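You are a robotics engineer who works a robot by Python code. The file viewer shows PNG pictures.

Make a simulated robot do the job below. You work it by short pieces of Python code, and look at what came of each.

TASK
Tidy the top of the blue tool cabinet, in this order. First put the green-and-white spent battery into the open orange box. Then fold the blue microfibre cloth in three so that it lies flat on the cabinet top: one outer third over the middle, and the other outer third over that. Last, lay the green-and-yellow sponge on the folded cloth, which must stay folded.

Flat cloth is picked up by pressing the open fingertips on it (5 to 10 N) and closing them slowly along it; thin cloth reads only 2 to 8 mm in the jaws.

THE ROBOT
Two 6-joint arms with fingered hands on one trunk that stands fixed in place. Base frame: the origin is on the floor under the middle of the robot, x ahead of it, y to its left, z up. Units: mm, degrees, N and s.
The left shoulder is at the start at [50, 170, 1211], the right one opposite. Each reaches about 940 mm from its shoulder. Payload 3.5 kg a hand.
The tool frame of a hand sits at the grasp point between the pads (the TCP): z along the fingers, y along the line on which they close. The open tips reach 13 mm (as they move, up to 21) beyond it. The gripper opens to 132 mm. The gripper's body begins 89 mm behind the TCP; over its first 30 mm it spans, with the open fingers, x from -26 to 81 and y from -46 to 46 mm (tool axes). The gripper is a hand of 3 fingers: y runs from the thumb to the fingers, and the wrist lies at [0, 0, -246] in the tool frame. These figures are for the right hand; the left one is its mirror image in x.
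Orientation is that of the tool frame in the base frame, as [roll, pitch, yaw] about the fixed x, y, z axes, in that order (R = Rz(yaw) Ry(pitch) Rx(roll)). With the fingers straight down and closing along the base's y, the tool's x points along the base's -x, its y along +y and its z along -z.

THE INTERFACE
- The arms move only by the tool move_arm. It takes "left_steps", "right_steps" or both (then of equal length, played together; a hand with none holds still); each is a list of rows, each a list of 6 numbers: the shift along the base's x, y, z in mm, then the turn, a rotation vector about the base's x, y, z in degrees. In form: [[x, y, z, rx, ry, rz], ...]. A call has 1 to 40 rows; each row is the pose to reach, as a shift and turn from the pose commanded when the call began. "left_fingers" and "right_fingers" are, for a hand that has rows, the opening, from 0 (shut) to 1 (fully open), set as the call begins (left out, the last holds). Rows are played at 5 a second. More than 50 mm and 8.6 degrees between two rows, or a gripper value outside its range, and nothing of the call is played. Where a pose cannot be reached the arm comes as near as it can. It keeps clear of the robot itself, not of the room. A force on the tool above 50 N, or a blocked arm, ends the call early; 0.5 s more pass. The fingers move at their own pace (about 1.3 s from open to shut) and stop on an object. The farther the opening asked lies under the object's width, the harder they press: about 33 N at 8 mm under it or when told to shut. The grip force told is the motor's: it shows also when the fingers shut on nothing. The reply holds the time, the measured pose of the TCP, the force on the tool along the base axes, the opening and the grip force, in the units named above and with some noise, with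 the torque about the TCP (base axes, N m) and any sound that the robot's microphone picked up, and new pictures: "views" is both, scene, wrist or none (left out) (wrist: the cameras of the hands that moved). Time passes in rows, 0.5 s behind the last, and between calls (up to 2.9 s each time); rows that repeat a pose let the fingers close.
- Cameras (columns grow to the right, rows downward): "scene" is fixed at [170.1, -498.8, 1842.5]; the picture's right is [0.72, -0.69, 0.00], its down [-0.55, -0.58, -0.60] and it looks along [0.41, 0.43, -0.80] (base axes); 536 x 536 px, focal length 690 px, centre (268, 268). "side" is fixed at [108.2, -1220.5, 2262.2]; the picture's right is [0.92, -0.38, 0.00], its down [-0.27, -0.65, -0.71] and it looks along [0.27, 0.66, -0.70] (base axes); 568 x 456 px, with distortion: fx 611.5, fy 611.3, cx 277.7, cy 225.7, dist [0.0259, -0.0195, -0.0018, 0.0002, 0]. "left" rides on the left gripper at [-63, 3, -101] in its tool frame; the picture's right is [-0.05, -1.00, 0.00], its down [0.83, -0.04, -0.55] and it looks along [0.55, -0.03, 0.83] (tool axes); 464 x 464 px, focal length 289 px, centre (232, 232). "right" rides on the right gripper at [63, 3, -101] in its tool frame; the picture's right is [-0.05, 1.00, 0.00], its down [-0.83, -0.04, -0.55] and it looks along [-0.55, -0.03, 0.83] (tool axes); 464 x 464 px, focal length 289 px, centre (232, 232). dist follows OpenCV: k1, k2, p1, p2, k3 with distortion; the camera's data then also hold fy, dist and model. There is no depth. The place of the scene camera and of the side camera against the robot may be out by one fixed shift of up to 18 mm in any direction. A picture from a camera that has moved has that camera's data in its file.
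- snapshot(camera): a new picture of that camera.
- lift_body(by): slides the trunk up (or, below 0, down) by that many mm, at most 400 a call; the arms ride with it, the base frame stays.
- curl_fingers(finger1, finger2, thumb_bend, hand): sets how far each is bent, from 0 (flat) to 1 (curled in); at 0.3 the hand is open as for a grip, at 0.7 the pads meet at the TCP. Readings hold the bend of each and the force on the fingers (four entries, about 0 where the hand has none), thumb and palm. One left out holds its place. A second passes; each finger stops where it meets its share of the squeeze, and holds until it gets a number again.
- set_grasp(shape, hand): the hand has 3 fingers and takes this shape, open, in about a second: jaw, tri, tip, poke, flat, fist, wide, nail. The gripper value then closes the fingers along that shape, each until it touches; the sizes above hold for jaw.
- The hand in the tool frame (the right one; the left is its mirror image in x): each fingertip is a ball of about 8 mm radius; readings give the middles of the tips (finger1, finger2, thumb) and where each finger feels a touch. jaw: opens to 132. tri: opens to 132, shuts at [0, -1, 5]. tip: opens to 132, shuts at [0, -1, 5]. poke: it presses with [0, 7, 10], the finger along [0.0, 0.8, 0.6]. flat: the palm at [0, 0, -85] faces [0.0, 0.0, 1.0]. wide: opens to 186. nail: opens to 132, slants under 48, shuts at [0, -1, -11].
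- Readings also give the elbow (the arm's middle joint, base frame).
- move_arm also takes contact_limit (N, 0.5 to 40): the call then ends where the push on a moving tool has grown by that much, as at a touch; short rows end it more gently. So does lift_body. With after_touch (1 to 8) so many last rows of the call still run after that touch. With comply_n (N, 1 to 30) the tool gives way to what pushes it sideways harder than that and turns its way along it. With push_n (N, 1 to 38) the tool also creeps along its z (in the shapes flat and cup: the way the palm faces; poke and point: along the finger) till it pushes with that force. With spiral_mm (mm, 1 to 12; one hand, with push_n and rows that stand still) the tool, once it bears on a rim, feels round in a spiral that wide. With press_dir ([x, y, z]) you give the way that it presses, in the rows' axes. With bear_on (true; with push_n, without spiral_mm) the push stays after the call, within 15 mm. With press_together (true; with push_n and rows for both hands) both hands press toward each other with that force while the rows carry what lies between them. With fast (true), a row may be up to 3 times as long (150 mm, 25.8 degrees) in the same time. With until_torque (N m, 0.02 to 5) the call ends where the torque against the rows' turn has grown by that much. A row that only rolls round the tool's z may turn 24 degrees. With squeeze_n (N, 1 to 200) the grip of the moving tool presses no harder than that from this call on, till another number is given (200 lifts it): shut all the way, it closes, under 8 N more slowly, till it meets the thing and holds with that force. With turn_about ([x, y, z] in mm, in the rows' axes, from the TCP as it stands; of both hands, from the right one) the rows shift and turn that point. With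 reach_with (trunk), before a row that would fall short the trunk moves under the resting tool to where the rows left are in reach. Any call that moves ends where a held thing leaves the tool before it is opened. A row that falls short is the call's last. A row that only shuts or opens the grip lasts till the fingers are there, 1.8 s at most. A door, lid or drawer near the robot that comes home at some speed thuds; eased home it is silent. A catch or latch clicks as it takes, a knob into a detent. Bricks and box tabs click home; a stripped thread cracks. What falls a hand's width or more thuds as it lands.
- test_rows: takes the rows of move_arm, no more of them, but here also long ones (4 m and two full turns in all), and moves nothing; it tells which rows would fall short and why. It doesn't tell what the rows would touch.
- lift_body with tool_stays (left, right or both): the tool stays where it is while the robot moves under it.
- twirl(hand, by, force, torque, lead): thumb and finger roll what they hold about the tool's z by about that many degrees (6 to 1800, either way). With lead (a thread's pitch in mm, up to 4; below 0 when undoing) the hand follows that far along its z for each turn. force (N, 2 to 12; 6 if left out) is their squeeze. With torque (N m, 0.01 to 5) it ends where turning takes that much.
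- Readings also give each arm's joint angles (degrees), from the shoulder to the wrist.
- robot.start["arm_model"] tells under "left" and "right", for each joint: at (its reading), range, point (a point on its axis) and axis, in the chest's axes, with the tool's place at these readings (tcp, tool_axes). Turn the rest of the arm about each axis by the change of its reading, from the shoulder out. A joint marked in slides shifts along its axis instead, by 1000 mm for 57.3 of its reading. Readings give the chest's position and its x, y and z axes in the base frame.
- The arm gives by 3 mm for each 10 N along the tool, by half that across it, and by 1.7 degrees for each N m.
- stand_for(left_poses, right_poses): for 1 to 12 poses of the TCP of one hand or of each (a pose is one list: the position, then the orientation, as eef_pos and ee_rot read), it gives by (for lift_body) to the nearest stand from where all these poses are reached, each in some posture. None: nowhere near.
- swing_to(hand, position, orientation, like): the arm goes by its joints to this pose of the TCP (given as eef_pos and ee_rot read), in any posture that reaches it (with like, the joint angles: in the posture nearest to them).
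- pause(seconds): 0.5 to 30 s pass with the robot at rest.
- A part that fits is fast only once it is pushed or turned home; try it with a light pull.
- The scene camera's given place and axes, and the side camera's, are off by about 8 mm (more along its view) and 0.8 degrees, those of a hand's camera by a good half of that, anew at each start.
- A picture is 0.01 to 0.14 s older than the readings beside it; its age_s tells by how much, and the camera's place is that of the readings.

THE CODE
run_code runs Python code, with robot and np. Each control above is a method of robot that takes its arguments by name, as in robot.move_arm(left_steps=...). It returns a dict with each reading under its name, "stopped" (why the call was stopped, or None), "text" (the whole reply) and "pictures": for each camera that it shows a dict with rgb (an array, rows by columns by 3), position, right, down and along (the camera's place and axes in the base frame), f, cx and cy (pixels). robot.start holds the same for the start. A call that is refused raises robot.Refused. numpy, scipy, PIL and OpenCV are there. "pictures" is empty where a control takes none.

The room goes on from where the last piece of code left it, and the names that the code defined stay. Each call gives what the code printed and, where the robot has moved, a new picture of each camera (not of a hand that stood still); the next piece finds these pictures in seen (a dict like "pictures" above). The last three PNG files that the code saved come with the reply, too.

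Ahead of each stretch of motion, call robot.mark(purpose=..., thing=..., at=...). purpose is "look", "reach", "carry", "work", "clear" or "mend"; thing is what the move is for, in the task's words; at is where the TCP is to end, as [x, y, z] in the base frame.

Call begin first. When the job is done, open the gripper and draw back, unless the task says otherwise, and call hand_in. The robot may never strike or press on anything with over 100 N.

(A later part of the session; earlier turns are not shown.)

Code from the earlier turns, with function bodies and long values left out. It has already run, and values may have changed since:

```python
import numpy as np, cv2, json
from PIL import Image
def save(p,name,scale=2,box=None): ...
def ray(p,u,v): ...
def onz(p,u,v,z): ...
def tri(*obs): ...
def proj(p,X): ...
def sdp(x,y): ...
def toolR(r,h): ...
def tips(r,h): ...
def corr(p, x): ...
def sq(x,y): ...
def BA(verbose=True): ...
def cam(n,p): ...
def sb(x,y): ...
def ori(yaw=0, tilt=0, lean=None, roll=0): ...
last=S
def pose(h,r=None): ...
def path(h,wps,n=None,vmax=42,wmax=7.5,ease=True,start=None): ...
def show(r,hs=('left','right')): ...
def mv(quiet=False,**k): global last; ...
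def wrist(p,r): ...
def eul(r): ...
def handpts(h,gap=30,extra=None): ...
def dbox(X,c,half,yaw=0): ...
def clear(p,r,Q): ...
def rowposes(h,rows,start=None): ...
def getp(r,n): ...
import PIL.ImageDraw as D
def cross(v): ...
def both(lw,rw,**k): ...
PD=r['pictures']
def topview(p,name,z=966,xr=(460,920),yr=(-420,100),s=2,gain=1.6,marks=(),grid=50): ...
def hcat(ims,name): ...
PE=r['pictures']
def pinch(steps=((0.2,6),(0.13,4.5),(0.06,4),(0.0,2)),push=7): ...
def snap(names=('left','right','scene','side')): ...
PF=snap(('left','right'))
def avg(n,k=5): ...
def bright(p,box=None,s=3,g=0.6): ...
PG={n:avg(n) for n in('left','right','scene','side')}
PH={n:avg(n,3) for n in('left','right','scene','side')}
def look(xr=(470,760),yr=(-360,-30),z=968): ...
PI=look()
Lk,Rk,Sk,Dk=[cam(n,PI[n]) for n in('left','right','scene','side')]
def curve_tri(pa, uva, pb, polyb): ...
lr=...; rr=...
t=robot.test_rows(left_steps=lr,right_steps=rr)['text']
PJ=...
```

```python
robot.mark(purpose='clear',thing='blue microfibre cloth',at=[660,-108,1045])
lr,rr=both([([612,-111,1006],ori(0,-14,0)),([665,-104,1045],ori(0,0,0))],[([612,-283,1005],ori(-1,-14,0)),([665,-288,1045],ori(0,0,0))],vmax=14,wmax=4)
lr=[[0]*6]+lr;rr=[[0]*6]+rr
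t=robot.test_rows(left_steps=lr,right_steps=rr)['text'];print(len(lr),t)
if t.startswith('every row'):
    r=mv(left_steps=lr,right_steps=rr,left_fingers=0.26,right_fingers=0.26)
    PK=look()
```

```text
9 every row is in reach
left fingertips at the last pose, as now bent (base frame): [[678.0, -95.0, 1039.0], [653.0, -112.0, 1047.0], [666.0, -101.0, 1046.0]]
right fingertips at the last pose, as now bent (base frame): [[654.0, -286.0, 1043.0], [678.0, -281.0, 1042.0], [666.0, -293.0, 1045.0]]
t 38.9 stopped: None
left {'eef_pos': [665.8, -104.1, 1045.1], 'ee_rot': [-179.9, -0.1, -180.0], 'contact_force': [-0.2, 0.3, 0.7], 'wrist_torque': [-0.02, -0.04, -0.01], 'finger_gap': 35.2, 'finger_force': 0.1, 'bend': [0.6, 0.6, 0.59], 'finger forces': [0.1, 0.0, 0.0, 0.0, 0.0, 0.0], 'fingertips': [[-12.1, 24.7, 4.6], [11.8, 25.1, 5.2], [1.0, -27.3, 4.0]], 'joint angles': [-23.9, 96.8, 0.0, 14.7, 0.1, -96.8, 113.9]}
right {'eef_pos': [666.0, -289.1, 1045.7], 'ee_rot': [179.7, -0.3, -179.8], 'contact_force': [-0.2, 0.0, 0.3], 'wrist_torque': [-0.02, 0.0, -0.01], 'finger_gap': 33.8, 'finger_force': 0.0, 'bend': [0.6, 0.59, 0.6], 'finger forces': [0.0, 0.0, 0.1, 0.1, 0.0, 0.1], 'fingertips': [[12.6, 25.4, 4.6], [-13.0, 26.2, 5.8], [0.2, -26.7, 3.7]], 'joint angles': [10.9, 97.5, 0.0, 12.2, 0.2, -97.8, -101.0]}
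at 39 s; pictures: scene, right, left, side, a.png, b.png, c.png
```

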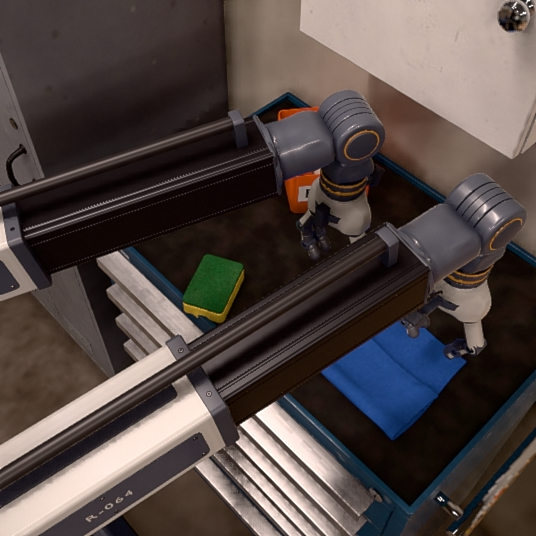

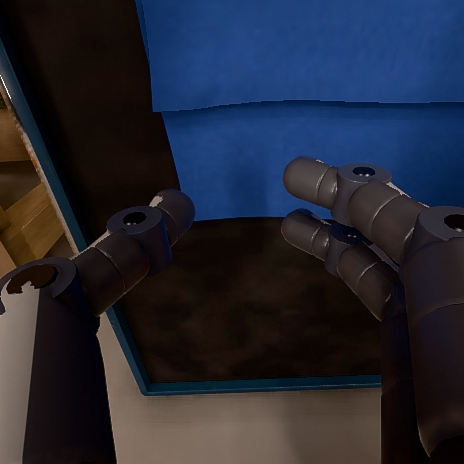

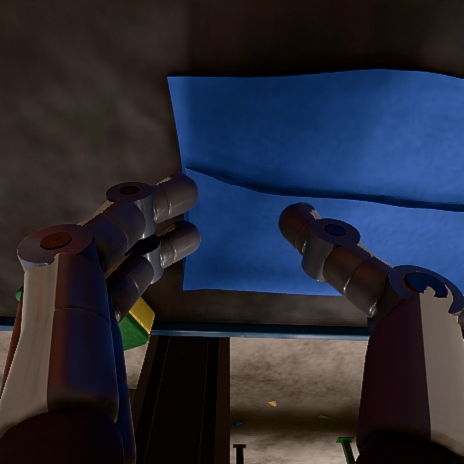

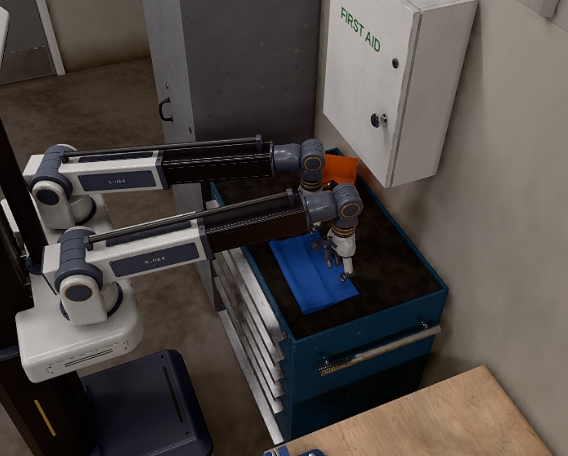

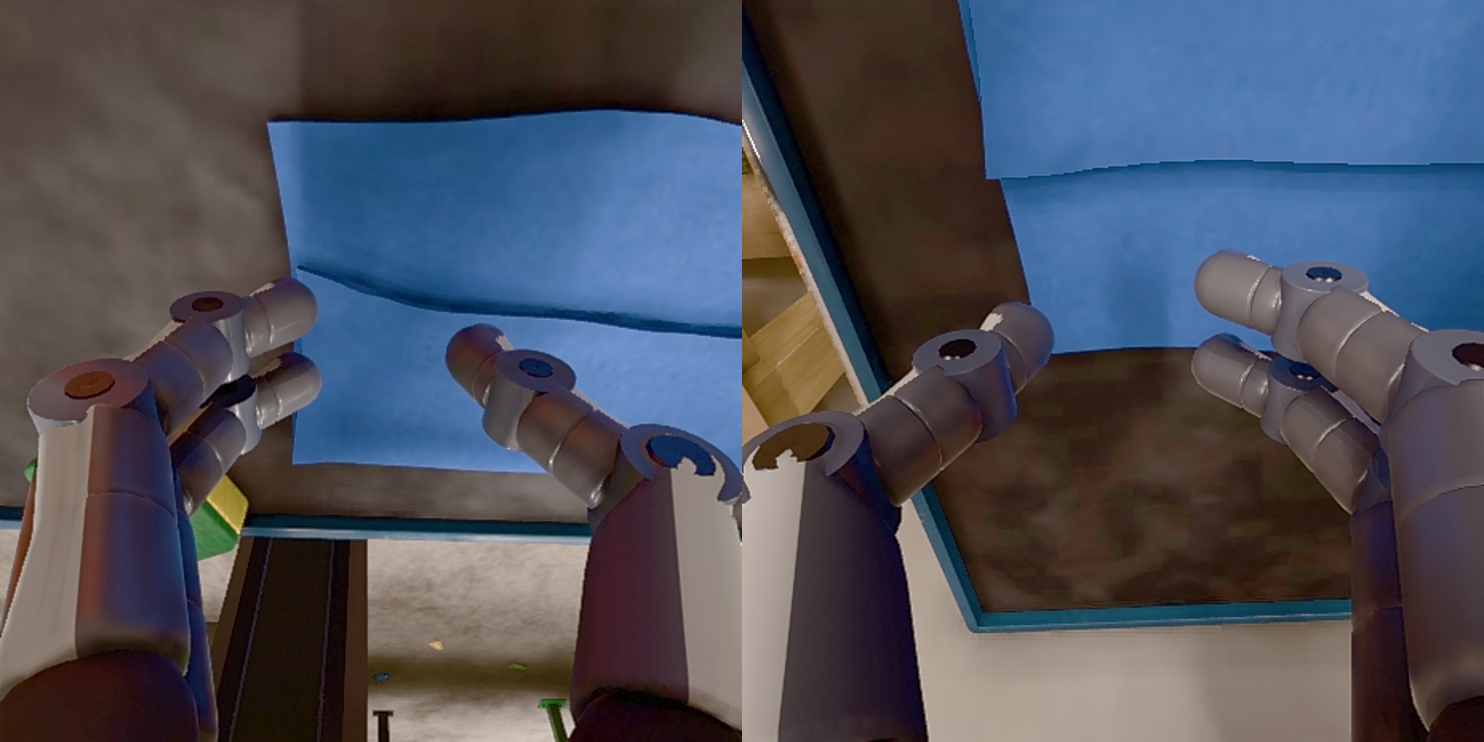

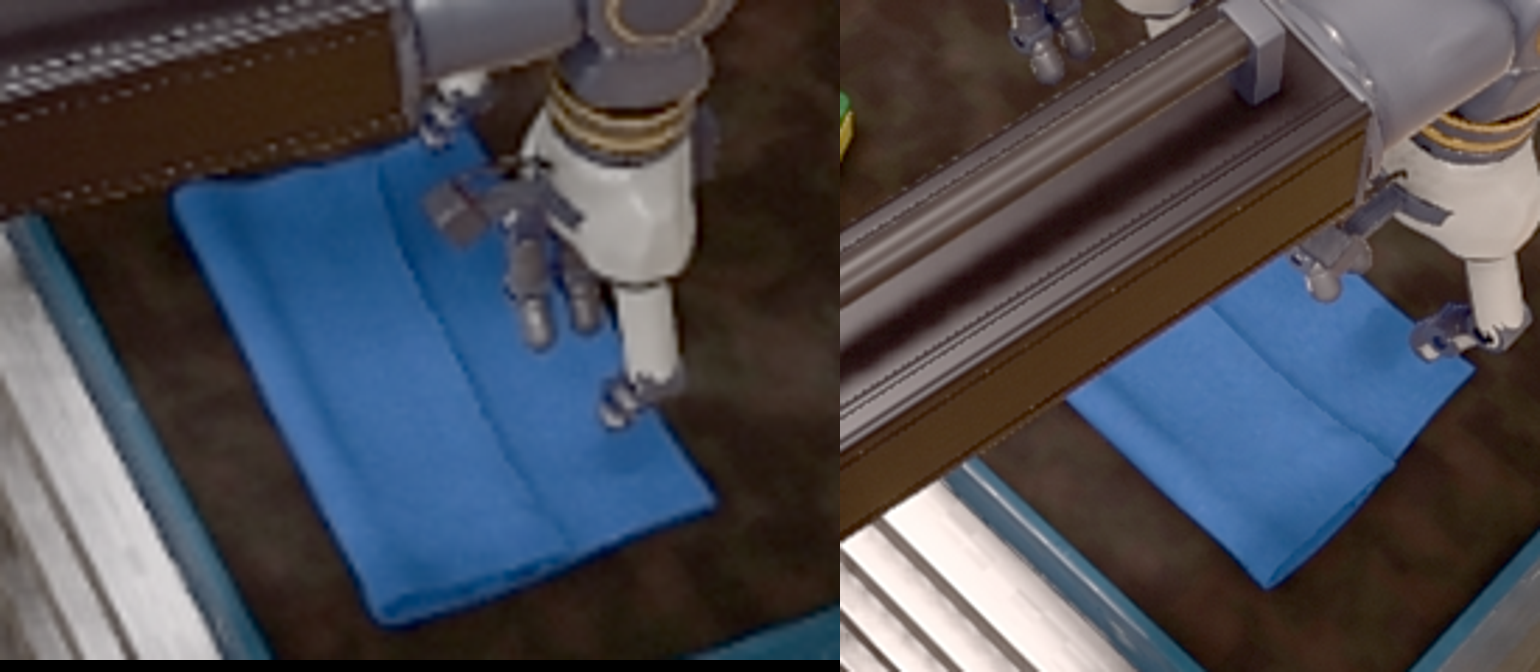

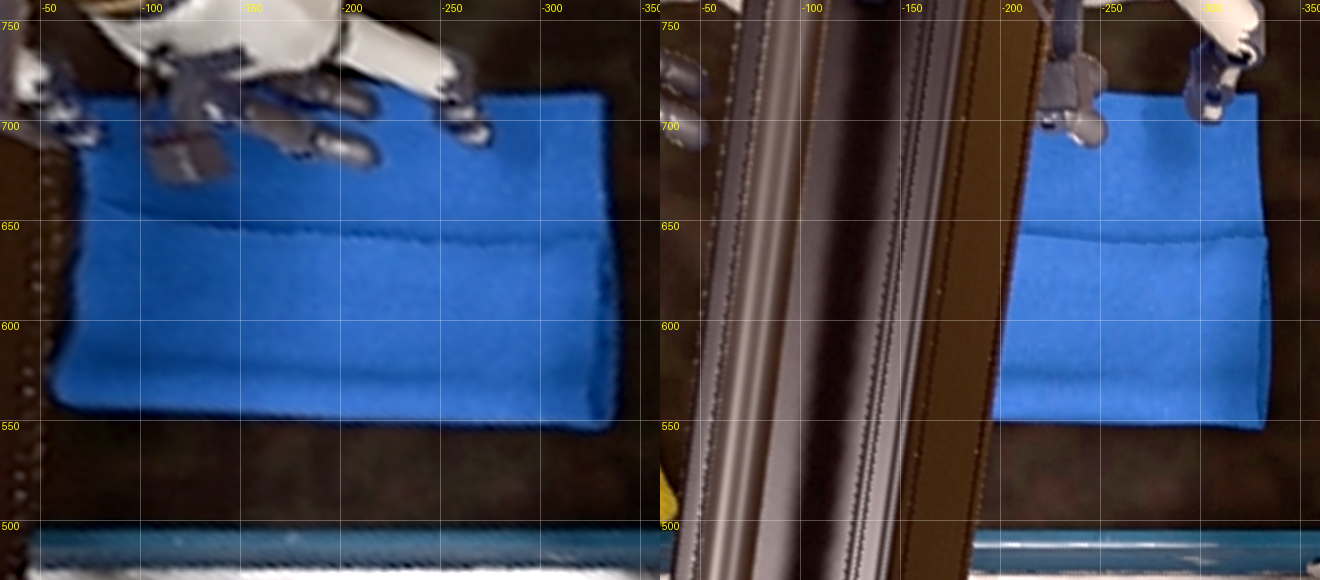

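```python
Lk,Rk,Sk,Dk=[cam(n,PK[n]) for n in('left','right','scene','side')]
print('flap edge L',[onz(Lk,u_/1.6,v_/1.6,969).round().tolist() for u_,v_ in[(298,267),(380,296),(450,310),(560,318),(650,329),(738,336)]])
print('flap edge R',[onz(Rk,(u_-742)/1.6,v_/1.6,969).round().tolist() for u_,v_ in[(986,179),(1080,171),(1200,161),(1350,164),(1480,164)]])
print('far edge L',[onz(Lk,u_/1.6,v_/1.6,966).round().tolist() for u_,v_ in[(268,122),(350,122),(450,121),(610,110),(738,122)]])
print('far edge R',[onz(Rk,(u_-742)/1.6,v_/1.6,966).round().tolist() for u_,v_ in[(1055,353),(1130,347),(1190,348)]],onz(Sk,465.5,362,966))
print('fold L',[onz(Lk,u_/1.6,v_/1.6,973).round().tolist() for u_,v_ in[(294,463),(540,472)]])
print('fold side',[onz(Dk,240+u_/6,210+v_/6,969).round().tolist() for u_,v_ in[(172,205),(270,420),(372,615)]])
bright(PE['right'],(130,150,290,220),8).save('a.png')
hcat([topview(PK['left'],'left',z=968,xr=(520,740),yr=(-230,-40),s=3.3,grid=20),topview(PK['right'],'right',z=968,xr=(520,740),yr=(-360,-170),s=3.3,grid=20)],'b.png')
bright(avg('scene',8),(360,370,460,450),12).save('c.png')
```

```text
flap edge L [[661.0, -74.0, 969.0], [650.0, -108.0, 969.0], [645.0, -138.0, 969.0], [644.0, -186.0, 969.0], [640.0, -227.0, 969.0], [639.0, -267.0, 969.0]]
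flap edge R [[642.0, -333.0, 969.0], [641.0, -300.0, 969.0], [640.0, -259.0, 969.0], [644.0, -208.0, 969.0], [647.0, -163.0, 969.0]]
far edge L [[712.0, -65.0, 966.0], [714.0, -94.0, 966.0], [716.0, -128.0, 966.0], [722.0, -182.0, 966.0], [720.0, -228.0, 966.0]]
far edge R [[716.0, -318.0, 966.0], [714.0, -285.0, 966.0], [716.0, -259.0, 966.0]] [ 712.51351118 -326.82392383  966.        ]
fold L [[555.0, -68.0, 973.0], [555.0, -199.0, 973.0]]
fold side [[556.0, -66.0, 969.0], [547.0, -209.0, 969.0], [545.0, -328.0, 969.0]]
at 39 s; pictures: a.png, b.png, c.png
```

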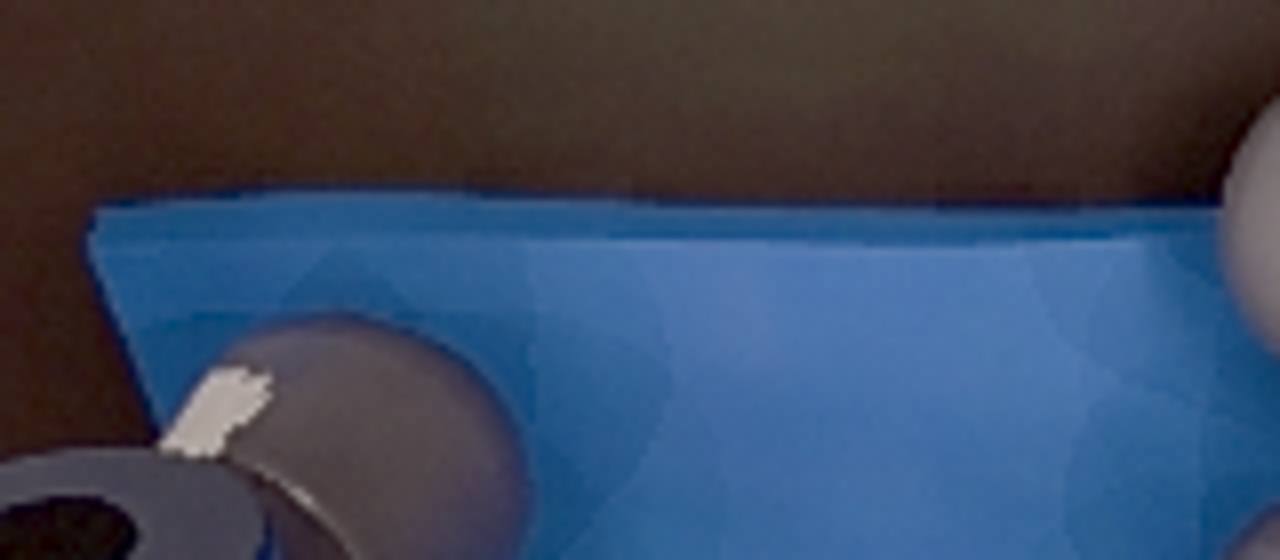

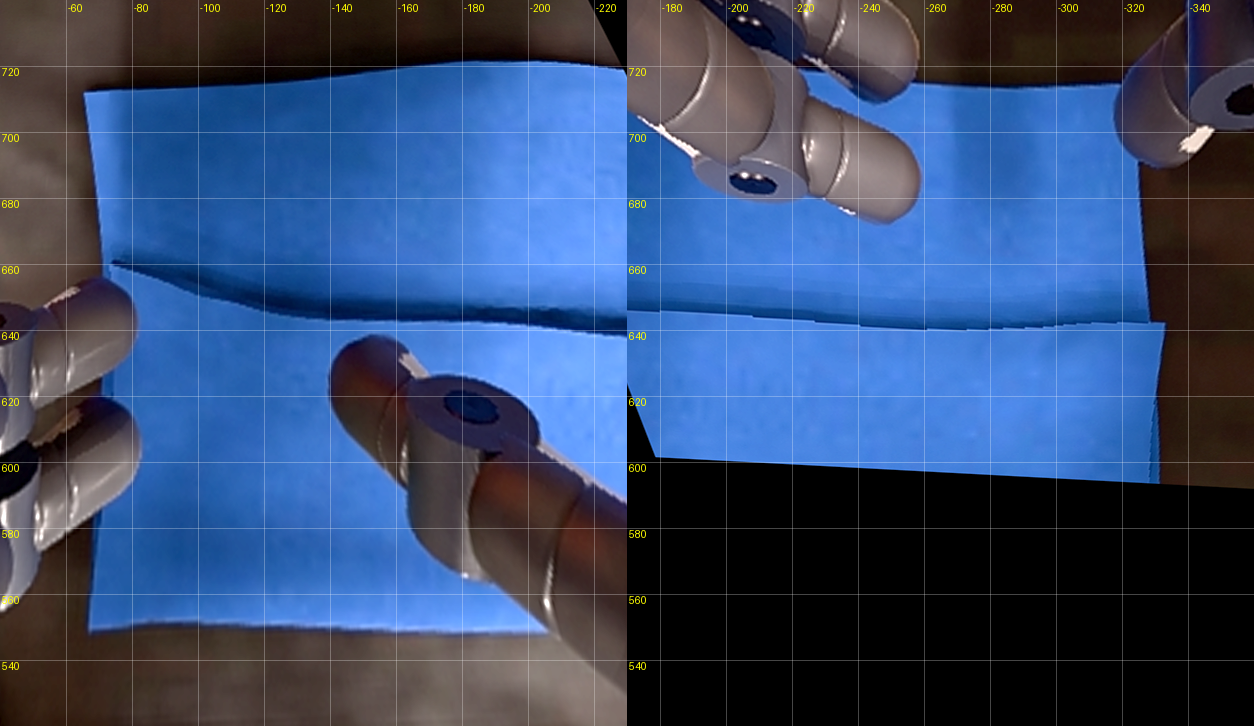

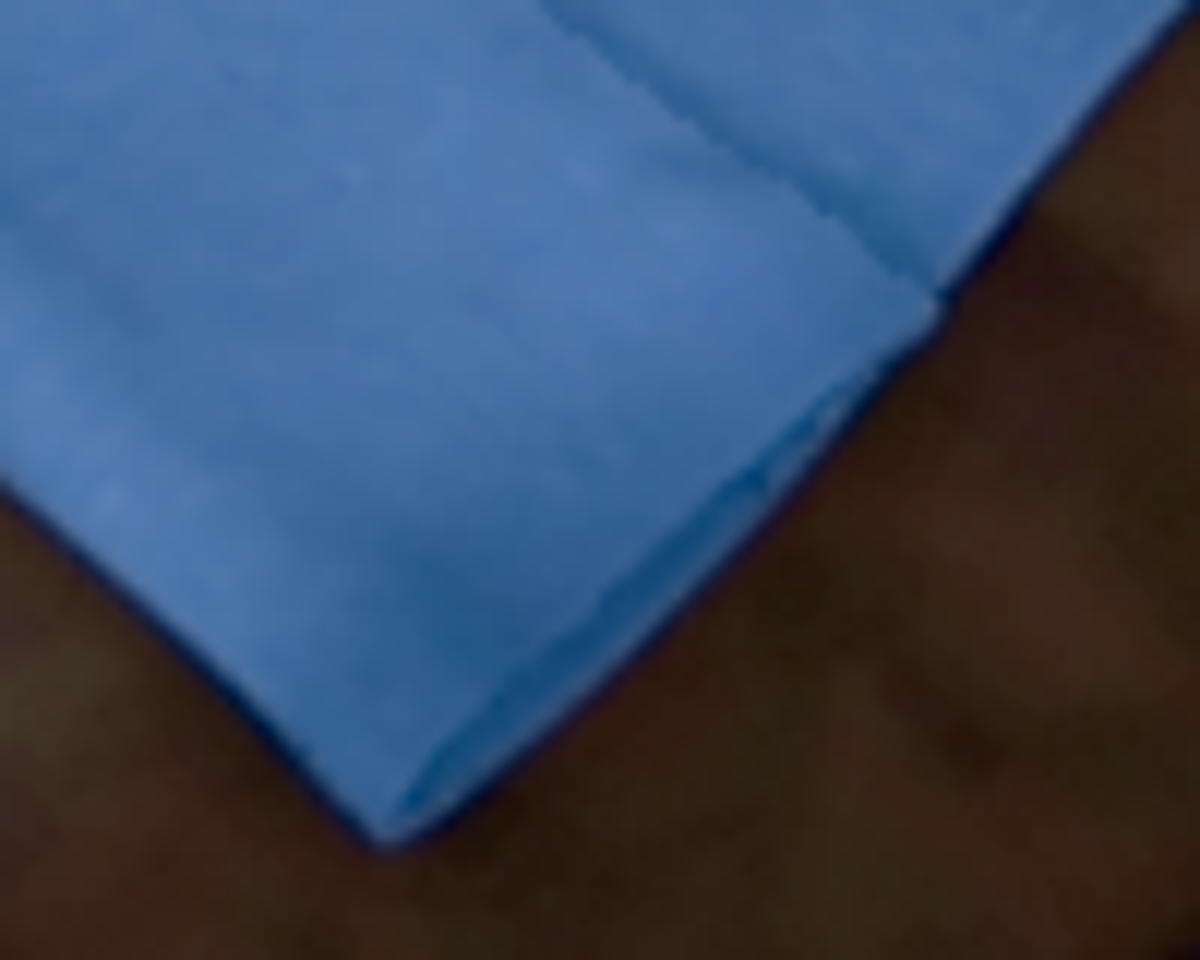

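```python
Sd=avg('side',12);Sc=avg('scene',12)
def enh(p,name,z,xr,yr,s):
    im=np.array(topview(p,name,z=z,xr=xr,yr=yr,s=s,gain=1,grid=1000)).astype(float)[...,2]
    m=im>70;lo,hi=np.percentile(im[m],[2,99.5]);return Image.fromarray((np.clip((im-lo)/(hi-lo),0,1)*255).astype(np.uint8)).convert('RGB')
hcat([enh(Sd,'side',972,(530,730),(-345,-50),2.5),enh(Sc,'scene',972,(530,730),(-345,-170),2.5)],'a.png')
im=np.array(topview(Sd,'side',z=974,xr=(530,660),yr=(-300,-200),s=1,gain=1,grid=1000)).astype(float)[...,2].mean(1)[::-1]
print([(530+i,round(v)) for i,v in enumerate(im)][::3])
hcat([bright(PJ['right'],(110,100,290,260),4,0.7),bright(PG['right'],(150,110,464,400),2.2,0.7)],'b.png')
hcat([bright(PJ['scene'],(360,380,430,445),10,0.7),bright(PI['scene'],(340,385,410,450),10,0.7)],'c.png')
```

```text
[(530, 16), (533, 15), (536, 15), (539, 16), (542, 22), (545, 54), (548, 111), (551, 135), (554, 139), (557, 137), (560, 133), (563, 126), (566, 119), (569, 116), (572, 118), (575, 122), (578, 125), (581, 126), (584, 128), (587, 129), (590, 130), (593, 131), (596, 132), (599, 133), (602, 133), (605, 133), (608, 134), (611, 134), (614, 135), (617, 136), (620, 136), (623, 136), (626, 134), (629, 132), (632, 132), (635, 125), (638, 116), (641, 116), (644, 122), (647, 124), (650, 125), (653, 126), (656, 128), (659, 128)]
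at 39 s; pictures: a.png, b.png, c.png
```

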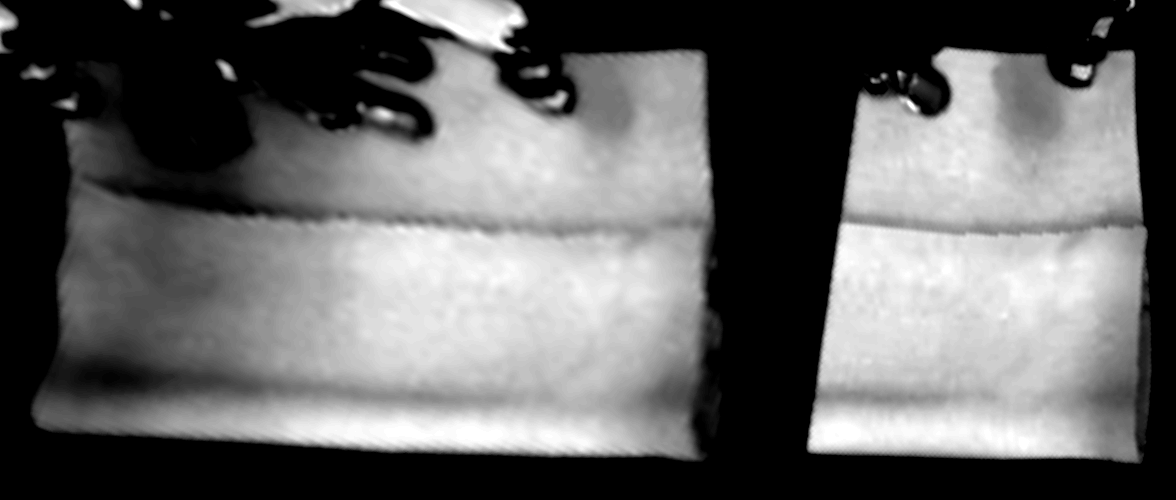

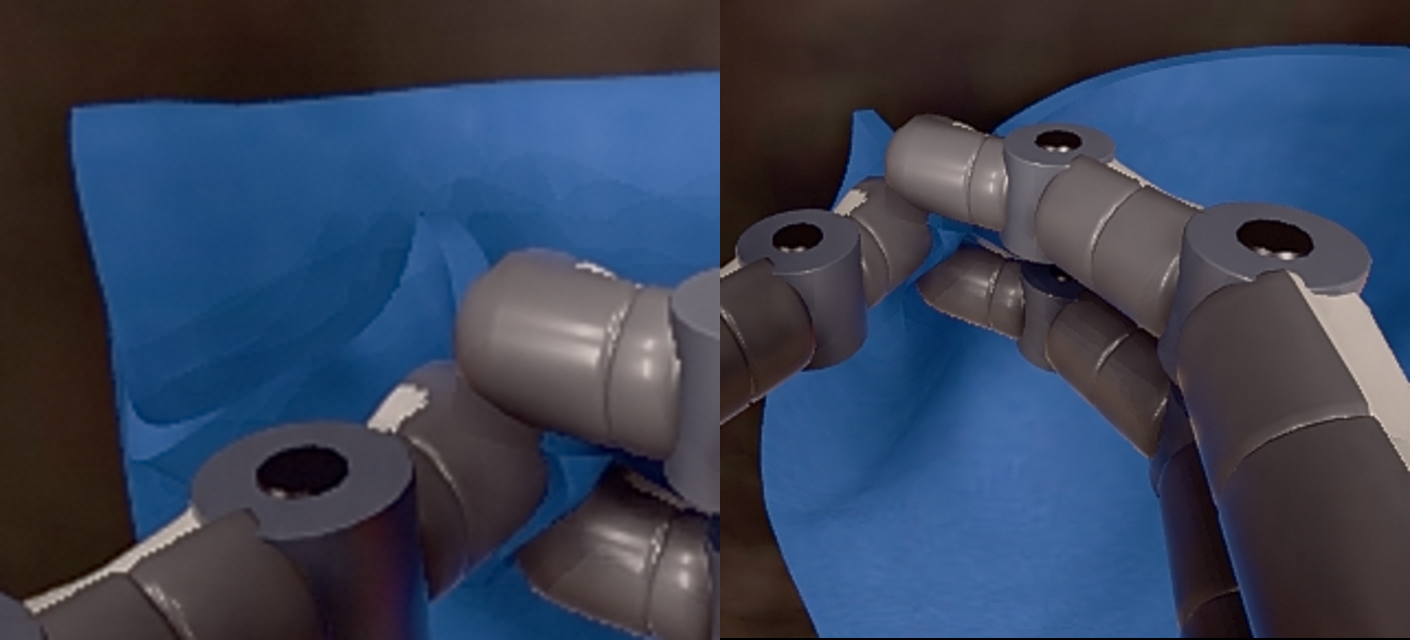

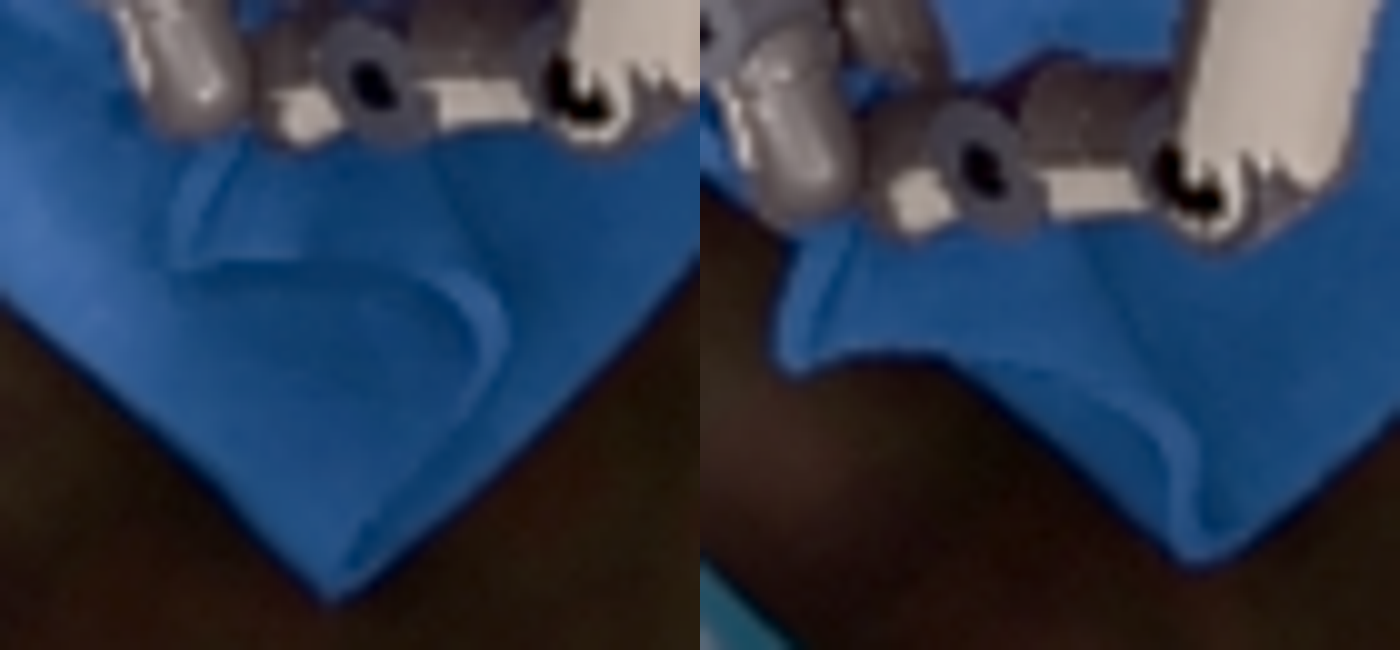

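```python
def trace(p,name,horiz,rng,band,z=966):
    A=np.asarray(p['rgb'],float);B=A[...,2]-A[...,0];c=cam(name,p);out=[]
    for i in rng:
        v_=B[band[0]:band[1],i] if horiz else B[i,band[0]:band[1]]
        j=np.argmax(np.abs(np.convolve(v_,[1,1,0,-1,-1],'valid')))+2
        if j<4 or j>len(v_)-5: continue
        w=v_[j-4:j+5];lo,hi=w[:2].mean(),w[-2:].mean();e=band[0]+j-4+9-np.clip((w-lo)/(hi-lo),0,1).sum()
        out.append(onz(c,*((i+.5,e) if horiz else (e,i+.5)),z))
    return np.array(out)
T=[('far L',trace(PK['left'],'left',True,range(172,463),(55,95)),1),
   ('near L',trace(PD['left'],'left',True,range(204,463),(170,198)),1),
   ('side L pinch',trace(PF['left'],'left',False,range(0,178),(120,200)),0),
   ('side L drag',trace(PH['left'],'left',False,range(0,130),(120,200)),0),
   ('near L drag',trace(PG['left'],'left',True,range(305,463),(215,255),995),1)]
im=Image.new('RGB',(1400,1250),'white');d=D.Draw(im)
from scipy.signal import savgol_filter
for k,(n,X,ax) in enumerate(T):
    s_=X[:,ax];w=X[:,1-ax];o=np.argsort(s_);s_,w=s_[o],w[o]
    g=np.arange(s_[0],s_[-1],0.5);wi=np.interp(g,s_,w);sl=savgol_filter(wi,13,1,deriv=1,delta=0.5)
    y0=125+250*k;d.text((5,y0-115),n,fill='black')
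    for t_ in range(int(g[0]//10*10+10),int(g[-1]),10): x=(t_-g[0])*7+20;d.line([x,y0-100,x,y0+100],fill=(220,220,220));d.text((x,y0+100),str(t_),fill='black')
    sc_=90/np.abs(sl-sl.mean()).max()
    d.line([((a-g[0])*7+20,y0-(b-sl.mean())*sc_) for a,b in zip(g,sl)],fill='red',width=2)
    rr_=wi-np.polyval(np.polyfit(g,wi,1),g)
    d.line([((a-g[0])*7+20,y0-b*90/np.abs(rr_).max()) for a,b in zip(g,rr_)],fill='blue',width=2)
im.save('a.png')
```

```text
at 39 s; pictures: a.png
```

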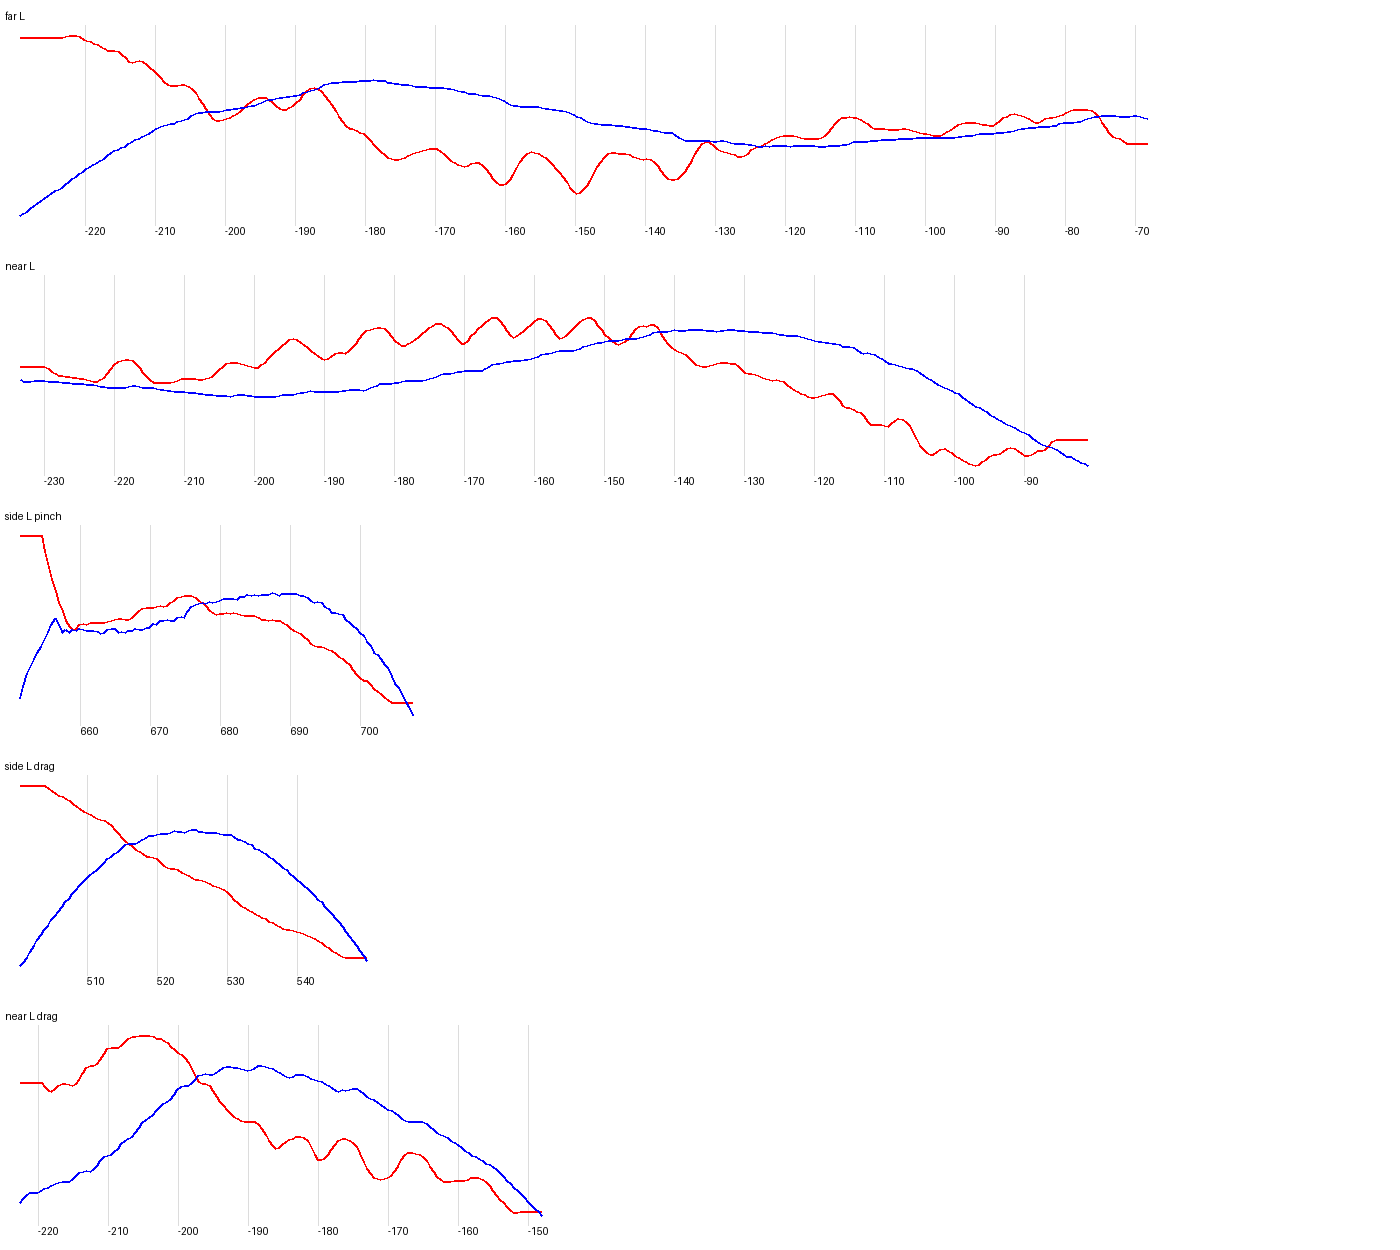

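```python
robot.mark(purpose='mend',thing='blue microfibre cloth',at=[599,-110,980])
lr,rr=both([([632,-109,1005],ori(0)),([627,-110,980],ori(0))],[([626,-289,1005],ori(0)),([620,-289,980],ori(0))],vmax=14)
lr+=[lr[-1]]*2;rr+=[rr[-1]]*2
r=mv(left_steps=lr,right_steps=rr)
print(r.get('left_mean force'),r.get('right_mean force'))
PL=look()
```

```text
t 41.0 stopped: None
left {'eef_pos': [625.9, -109.1, 979.0], 'ee_rot': [-179.9, 0.0, -180.0], 'contact_force': [1.2, 0.2, 3.9], 'wrist_torque': [0.08, 0.0, -0.03], 'finger_gap': 35.2, 'finger_force': 0.0, 'bend': [0.6, 0.6, 0.59], 'finger forces': [0.0, 0.0, 0.0, 0.1, 0.1, 0.1], 'fingertips': [[-12.1, 24.7, 4.6], [11.8, 25.1, 5.2], [1.0, -27.3, 4.0]], 'joint angles': [-25.9, 91.4, 0.0, 12.6, 0.0, -91.4, 115.8]}
right {'eef_pos': [619.5, -287.8, 980.1], 'ee_rot': [-180.0, 0.0, -179.9], 'contact_force': [0.6, 0.7, 1.8], 'wrist_torque': [0.05, 0.0, -0.05], 'finger_gap': 33.9, 'finger_force': 0.2, 'bend': [0.6, 0.59, 0.6], 'finger forces': [0.0, 0.0, 0.1, 0.1, 0.0, 0.0], 'fingertips': [[12.6, 25.4, 4.6], [-13.0, 26.2, 5.8], [0.2, -26.7, 3.7]], 'joint angles': [11.7, 91.7, 0.0, 9.2, 0.0, -91.6, -101.8]}
[0.44, 0.13, 3.77] [0.62, 0.35, 2.21]
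at 41 s; pictures: scene, right, left, side, a.png, b.png, c.png
```

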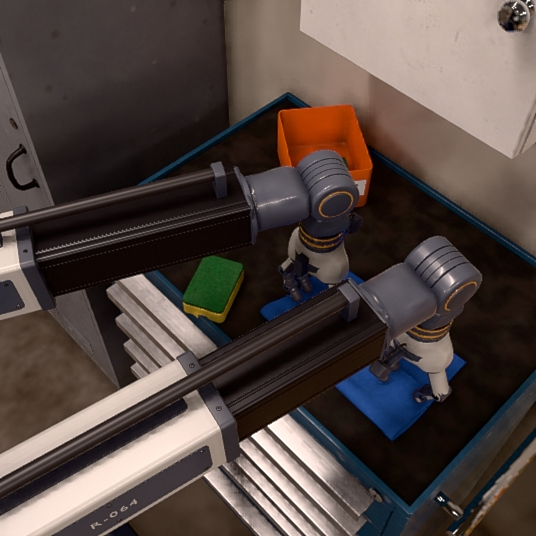

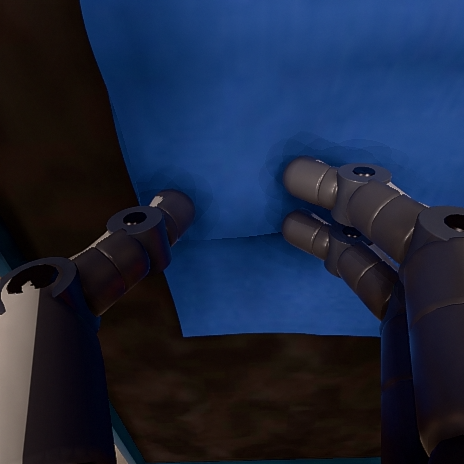

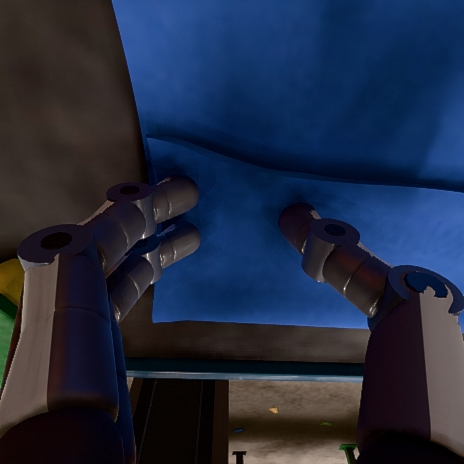

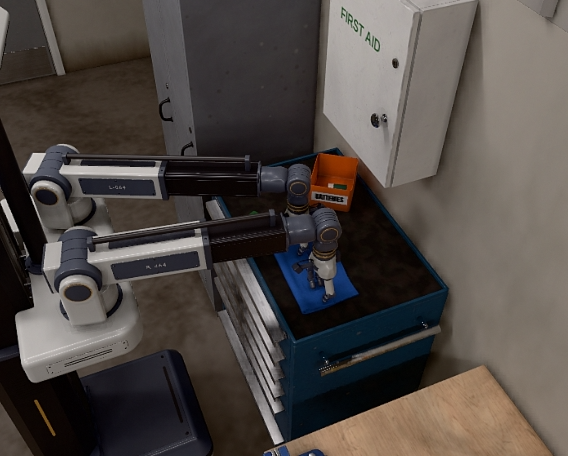

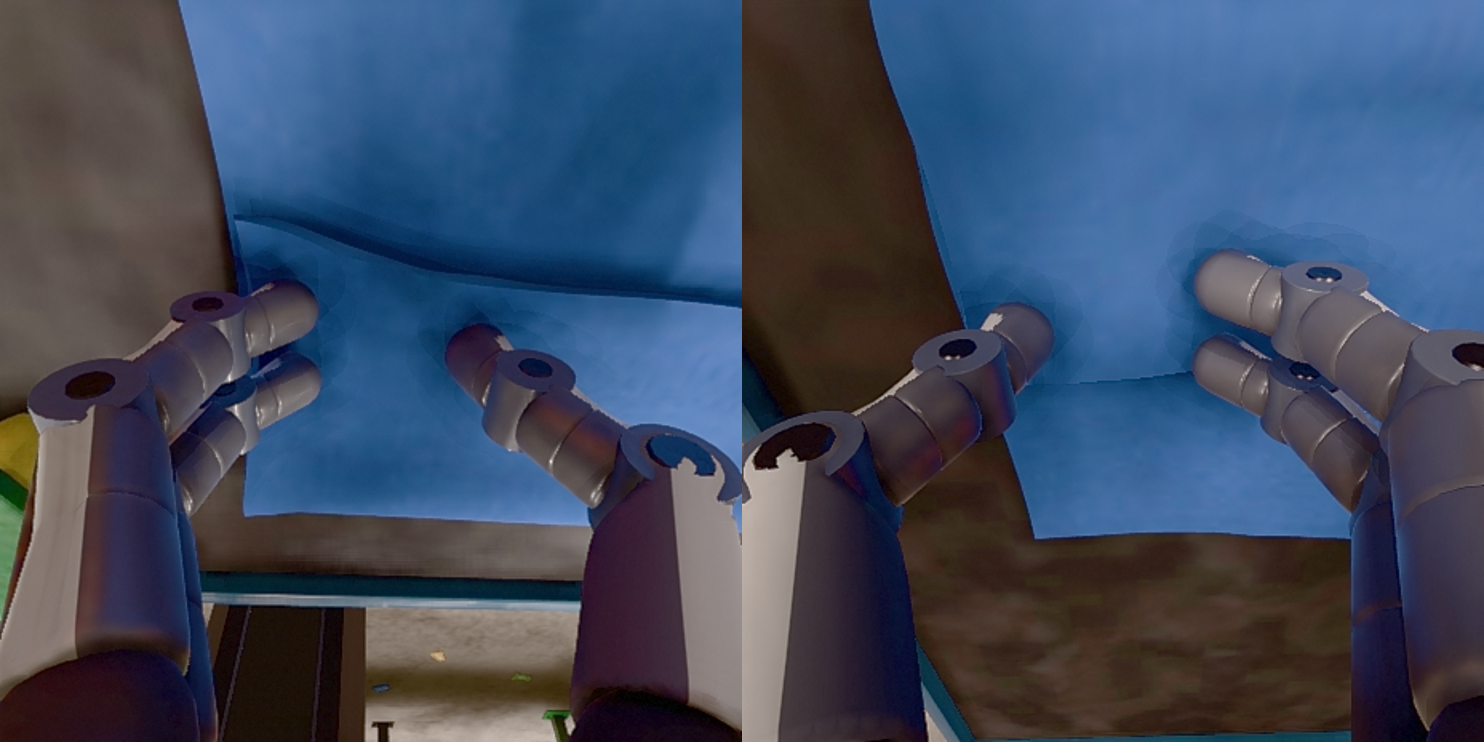

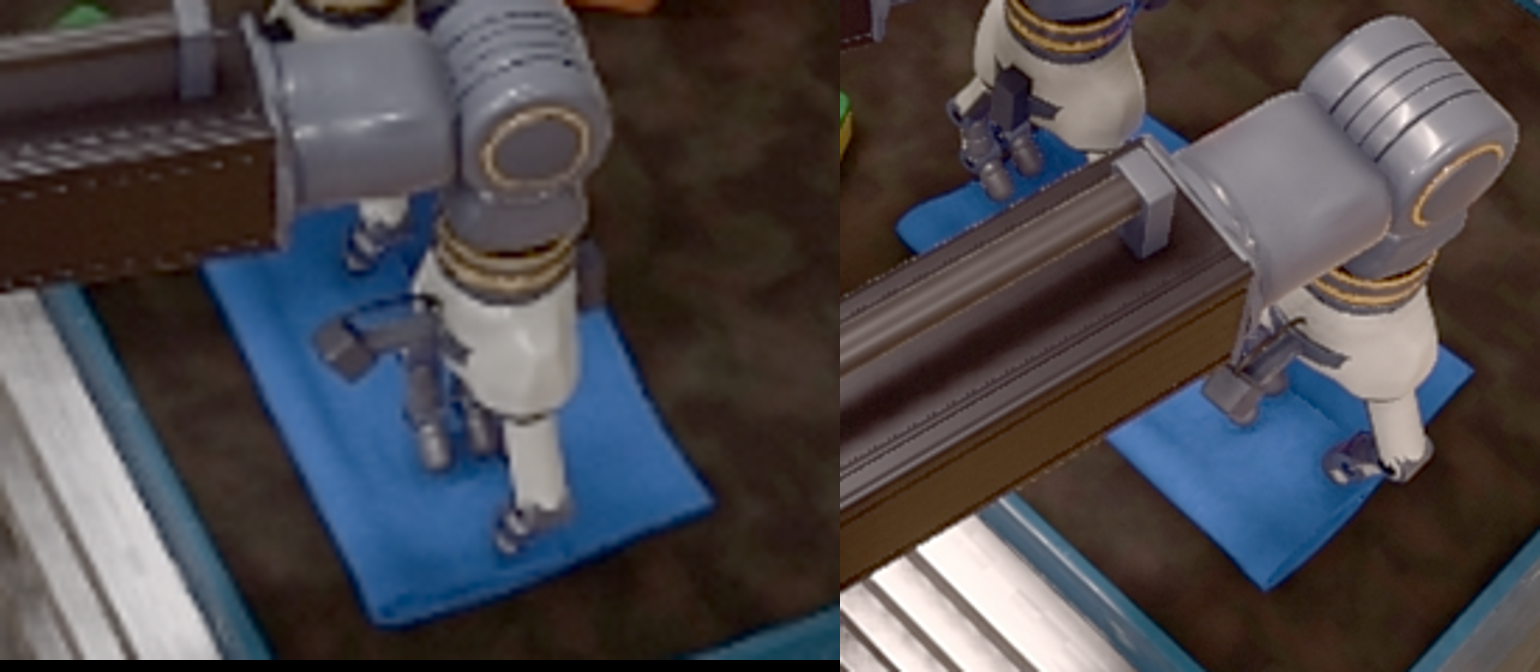

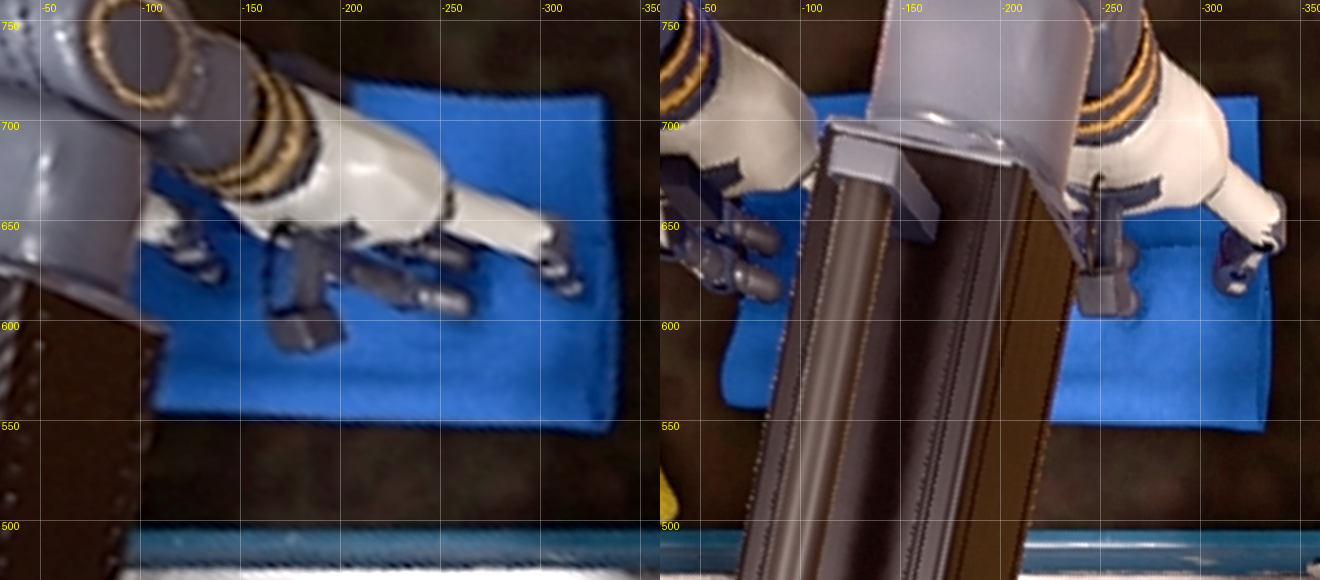

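```python
f=np.array([0.05,0.2,0.42,0.65,0.85,1.0])
lr=[[-26*a,0,1.6,0,0,0] for a in f];rr=[[-18*a,0,0.6,0,0,0] for a in f]
r=mv(left_steps=lr,right_steps=rr)
PM=look()
```

```text
t 42.7 stopped: None
left {'eef_pos': [601.1, -110.6, 980.5], 'ee_rot': [-179.9, 0.0, -180.0], 'contact_force': [0.6, 0.6, 1.2], 'wrist_torque': [0.0, -0.03, 0.03], 'finger_gap': 32.1, 'finger_force': 0.1, 'bend': [0.6, 0.59, 0.61], 'finger forces': [0.0, 0.0, 0.0, 0.0, 0.0, 0.0], 'fingertips': [[-12.1, 24.7, 4.6], [11.8, 25.1, 5.2], [0.4, -26.1, 4.8]], 'joint angles': [-27.0, 91.7, 0.0, 11.3, 0.1, -91.6, 116.9]}
right {'eef_pos': [601.6, -287.0, 980.4], 'ee_rot': [-180.0, 0.0, -179.9], 'contact_force': [0.8, 0.1, 3.3], 'wrist_torque': [0.04, 0.01, 0.0], 'finger_gap': 33.5, 'finger_force': 0.0, 'bend': [0.6, 0.6, 0.6], 'finger forces': [0.0, 0.0, 0.0, 0.0, 0.0, 0.0], 'fingertips': [[12.6, 25.4, 4.6], [-11.8, 24.3, 4.4], [0.2, -26.7, 3.7]], 'joint angles': [12.0, 91.7, 0.0, 8.2, 0.0, -91.6, -102.1]}
at 43 s; pictures: scene, right, left, side, a.png, b.png, c.png
```

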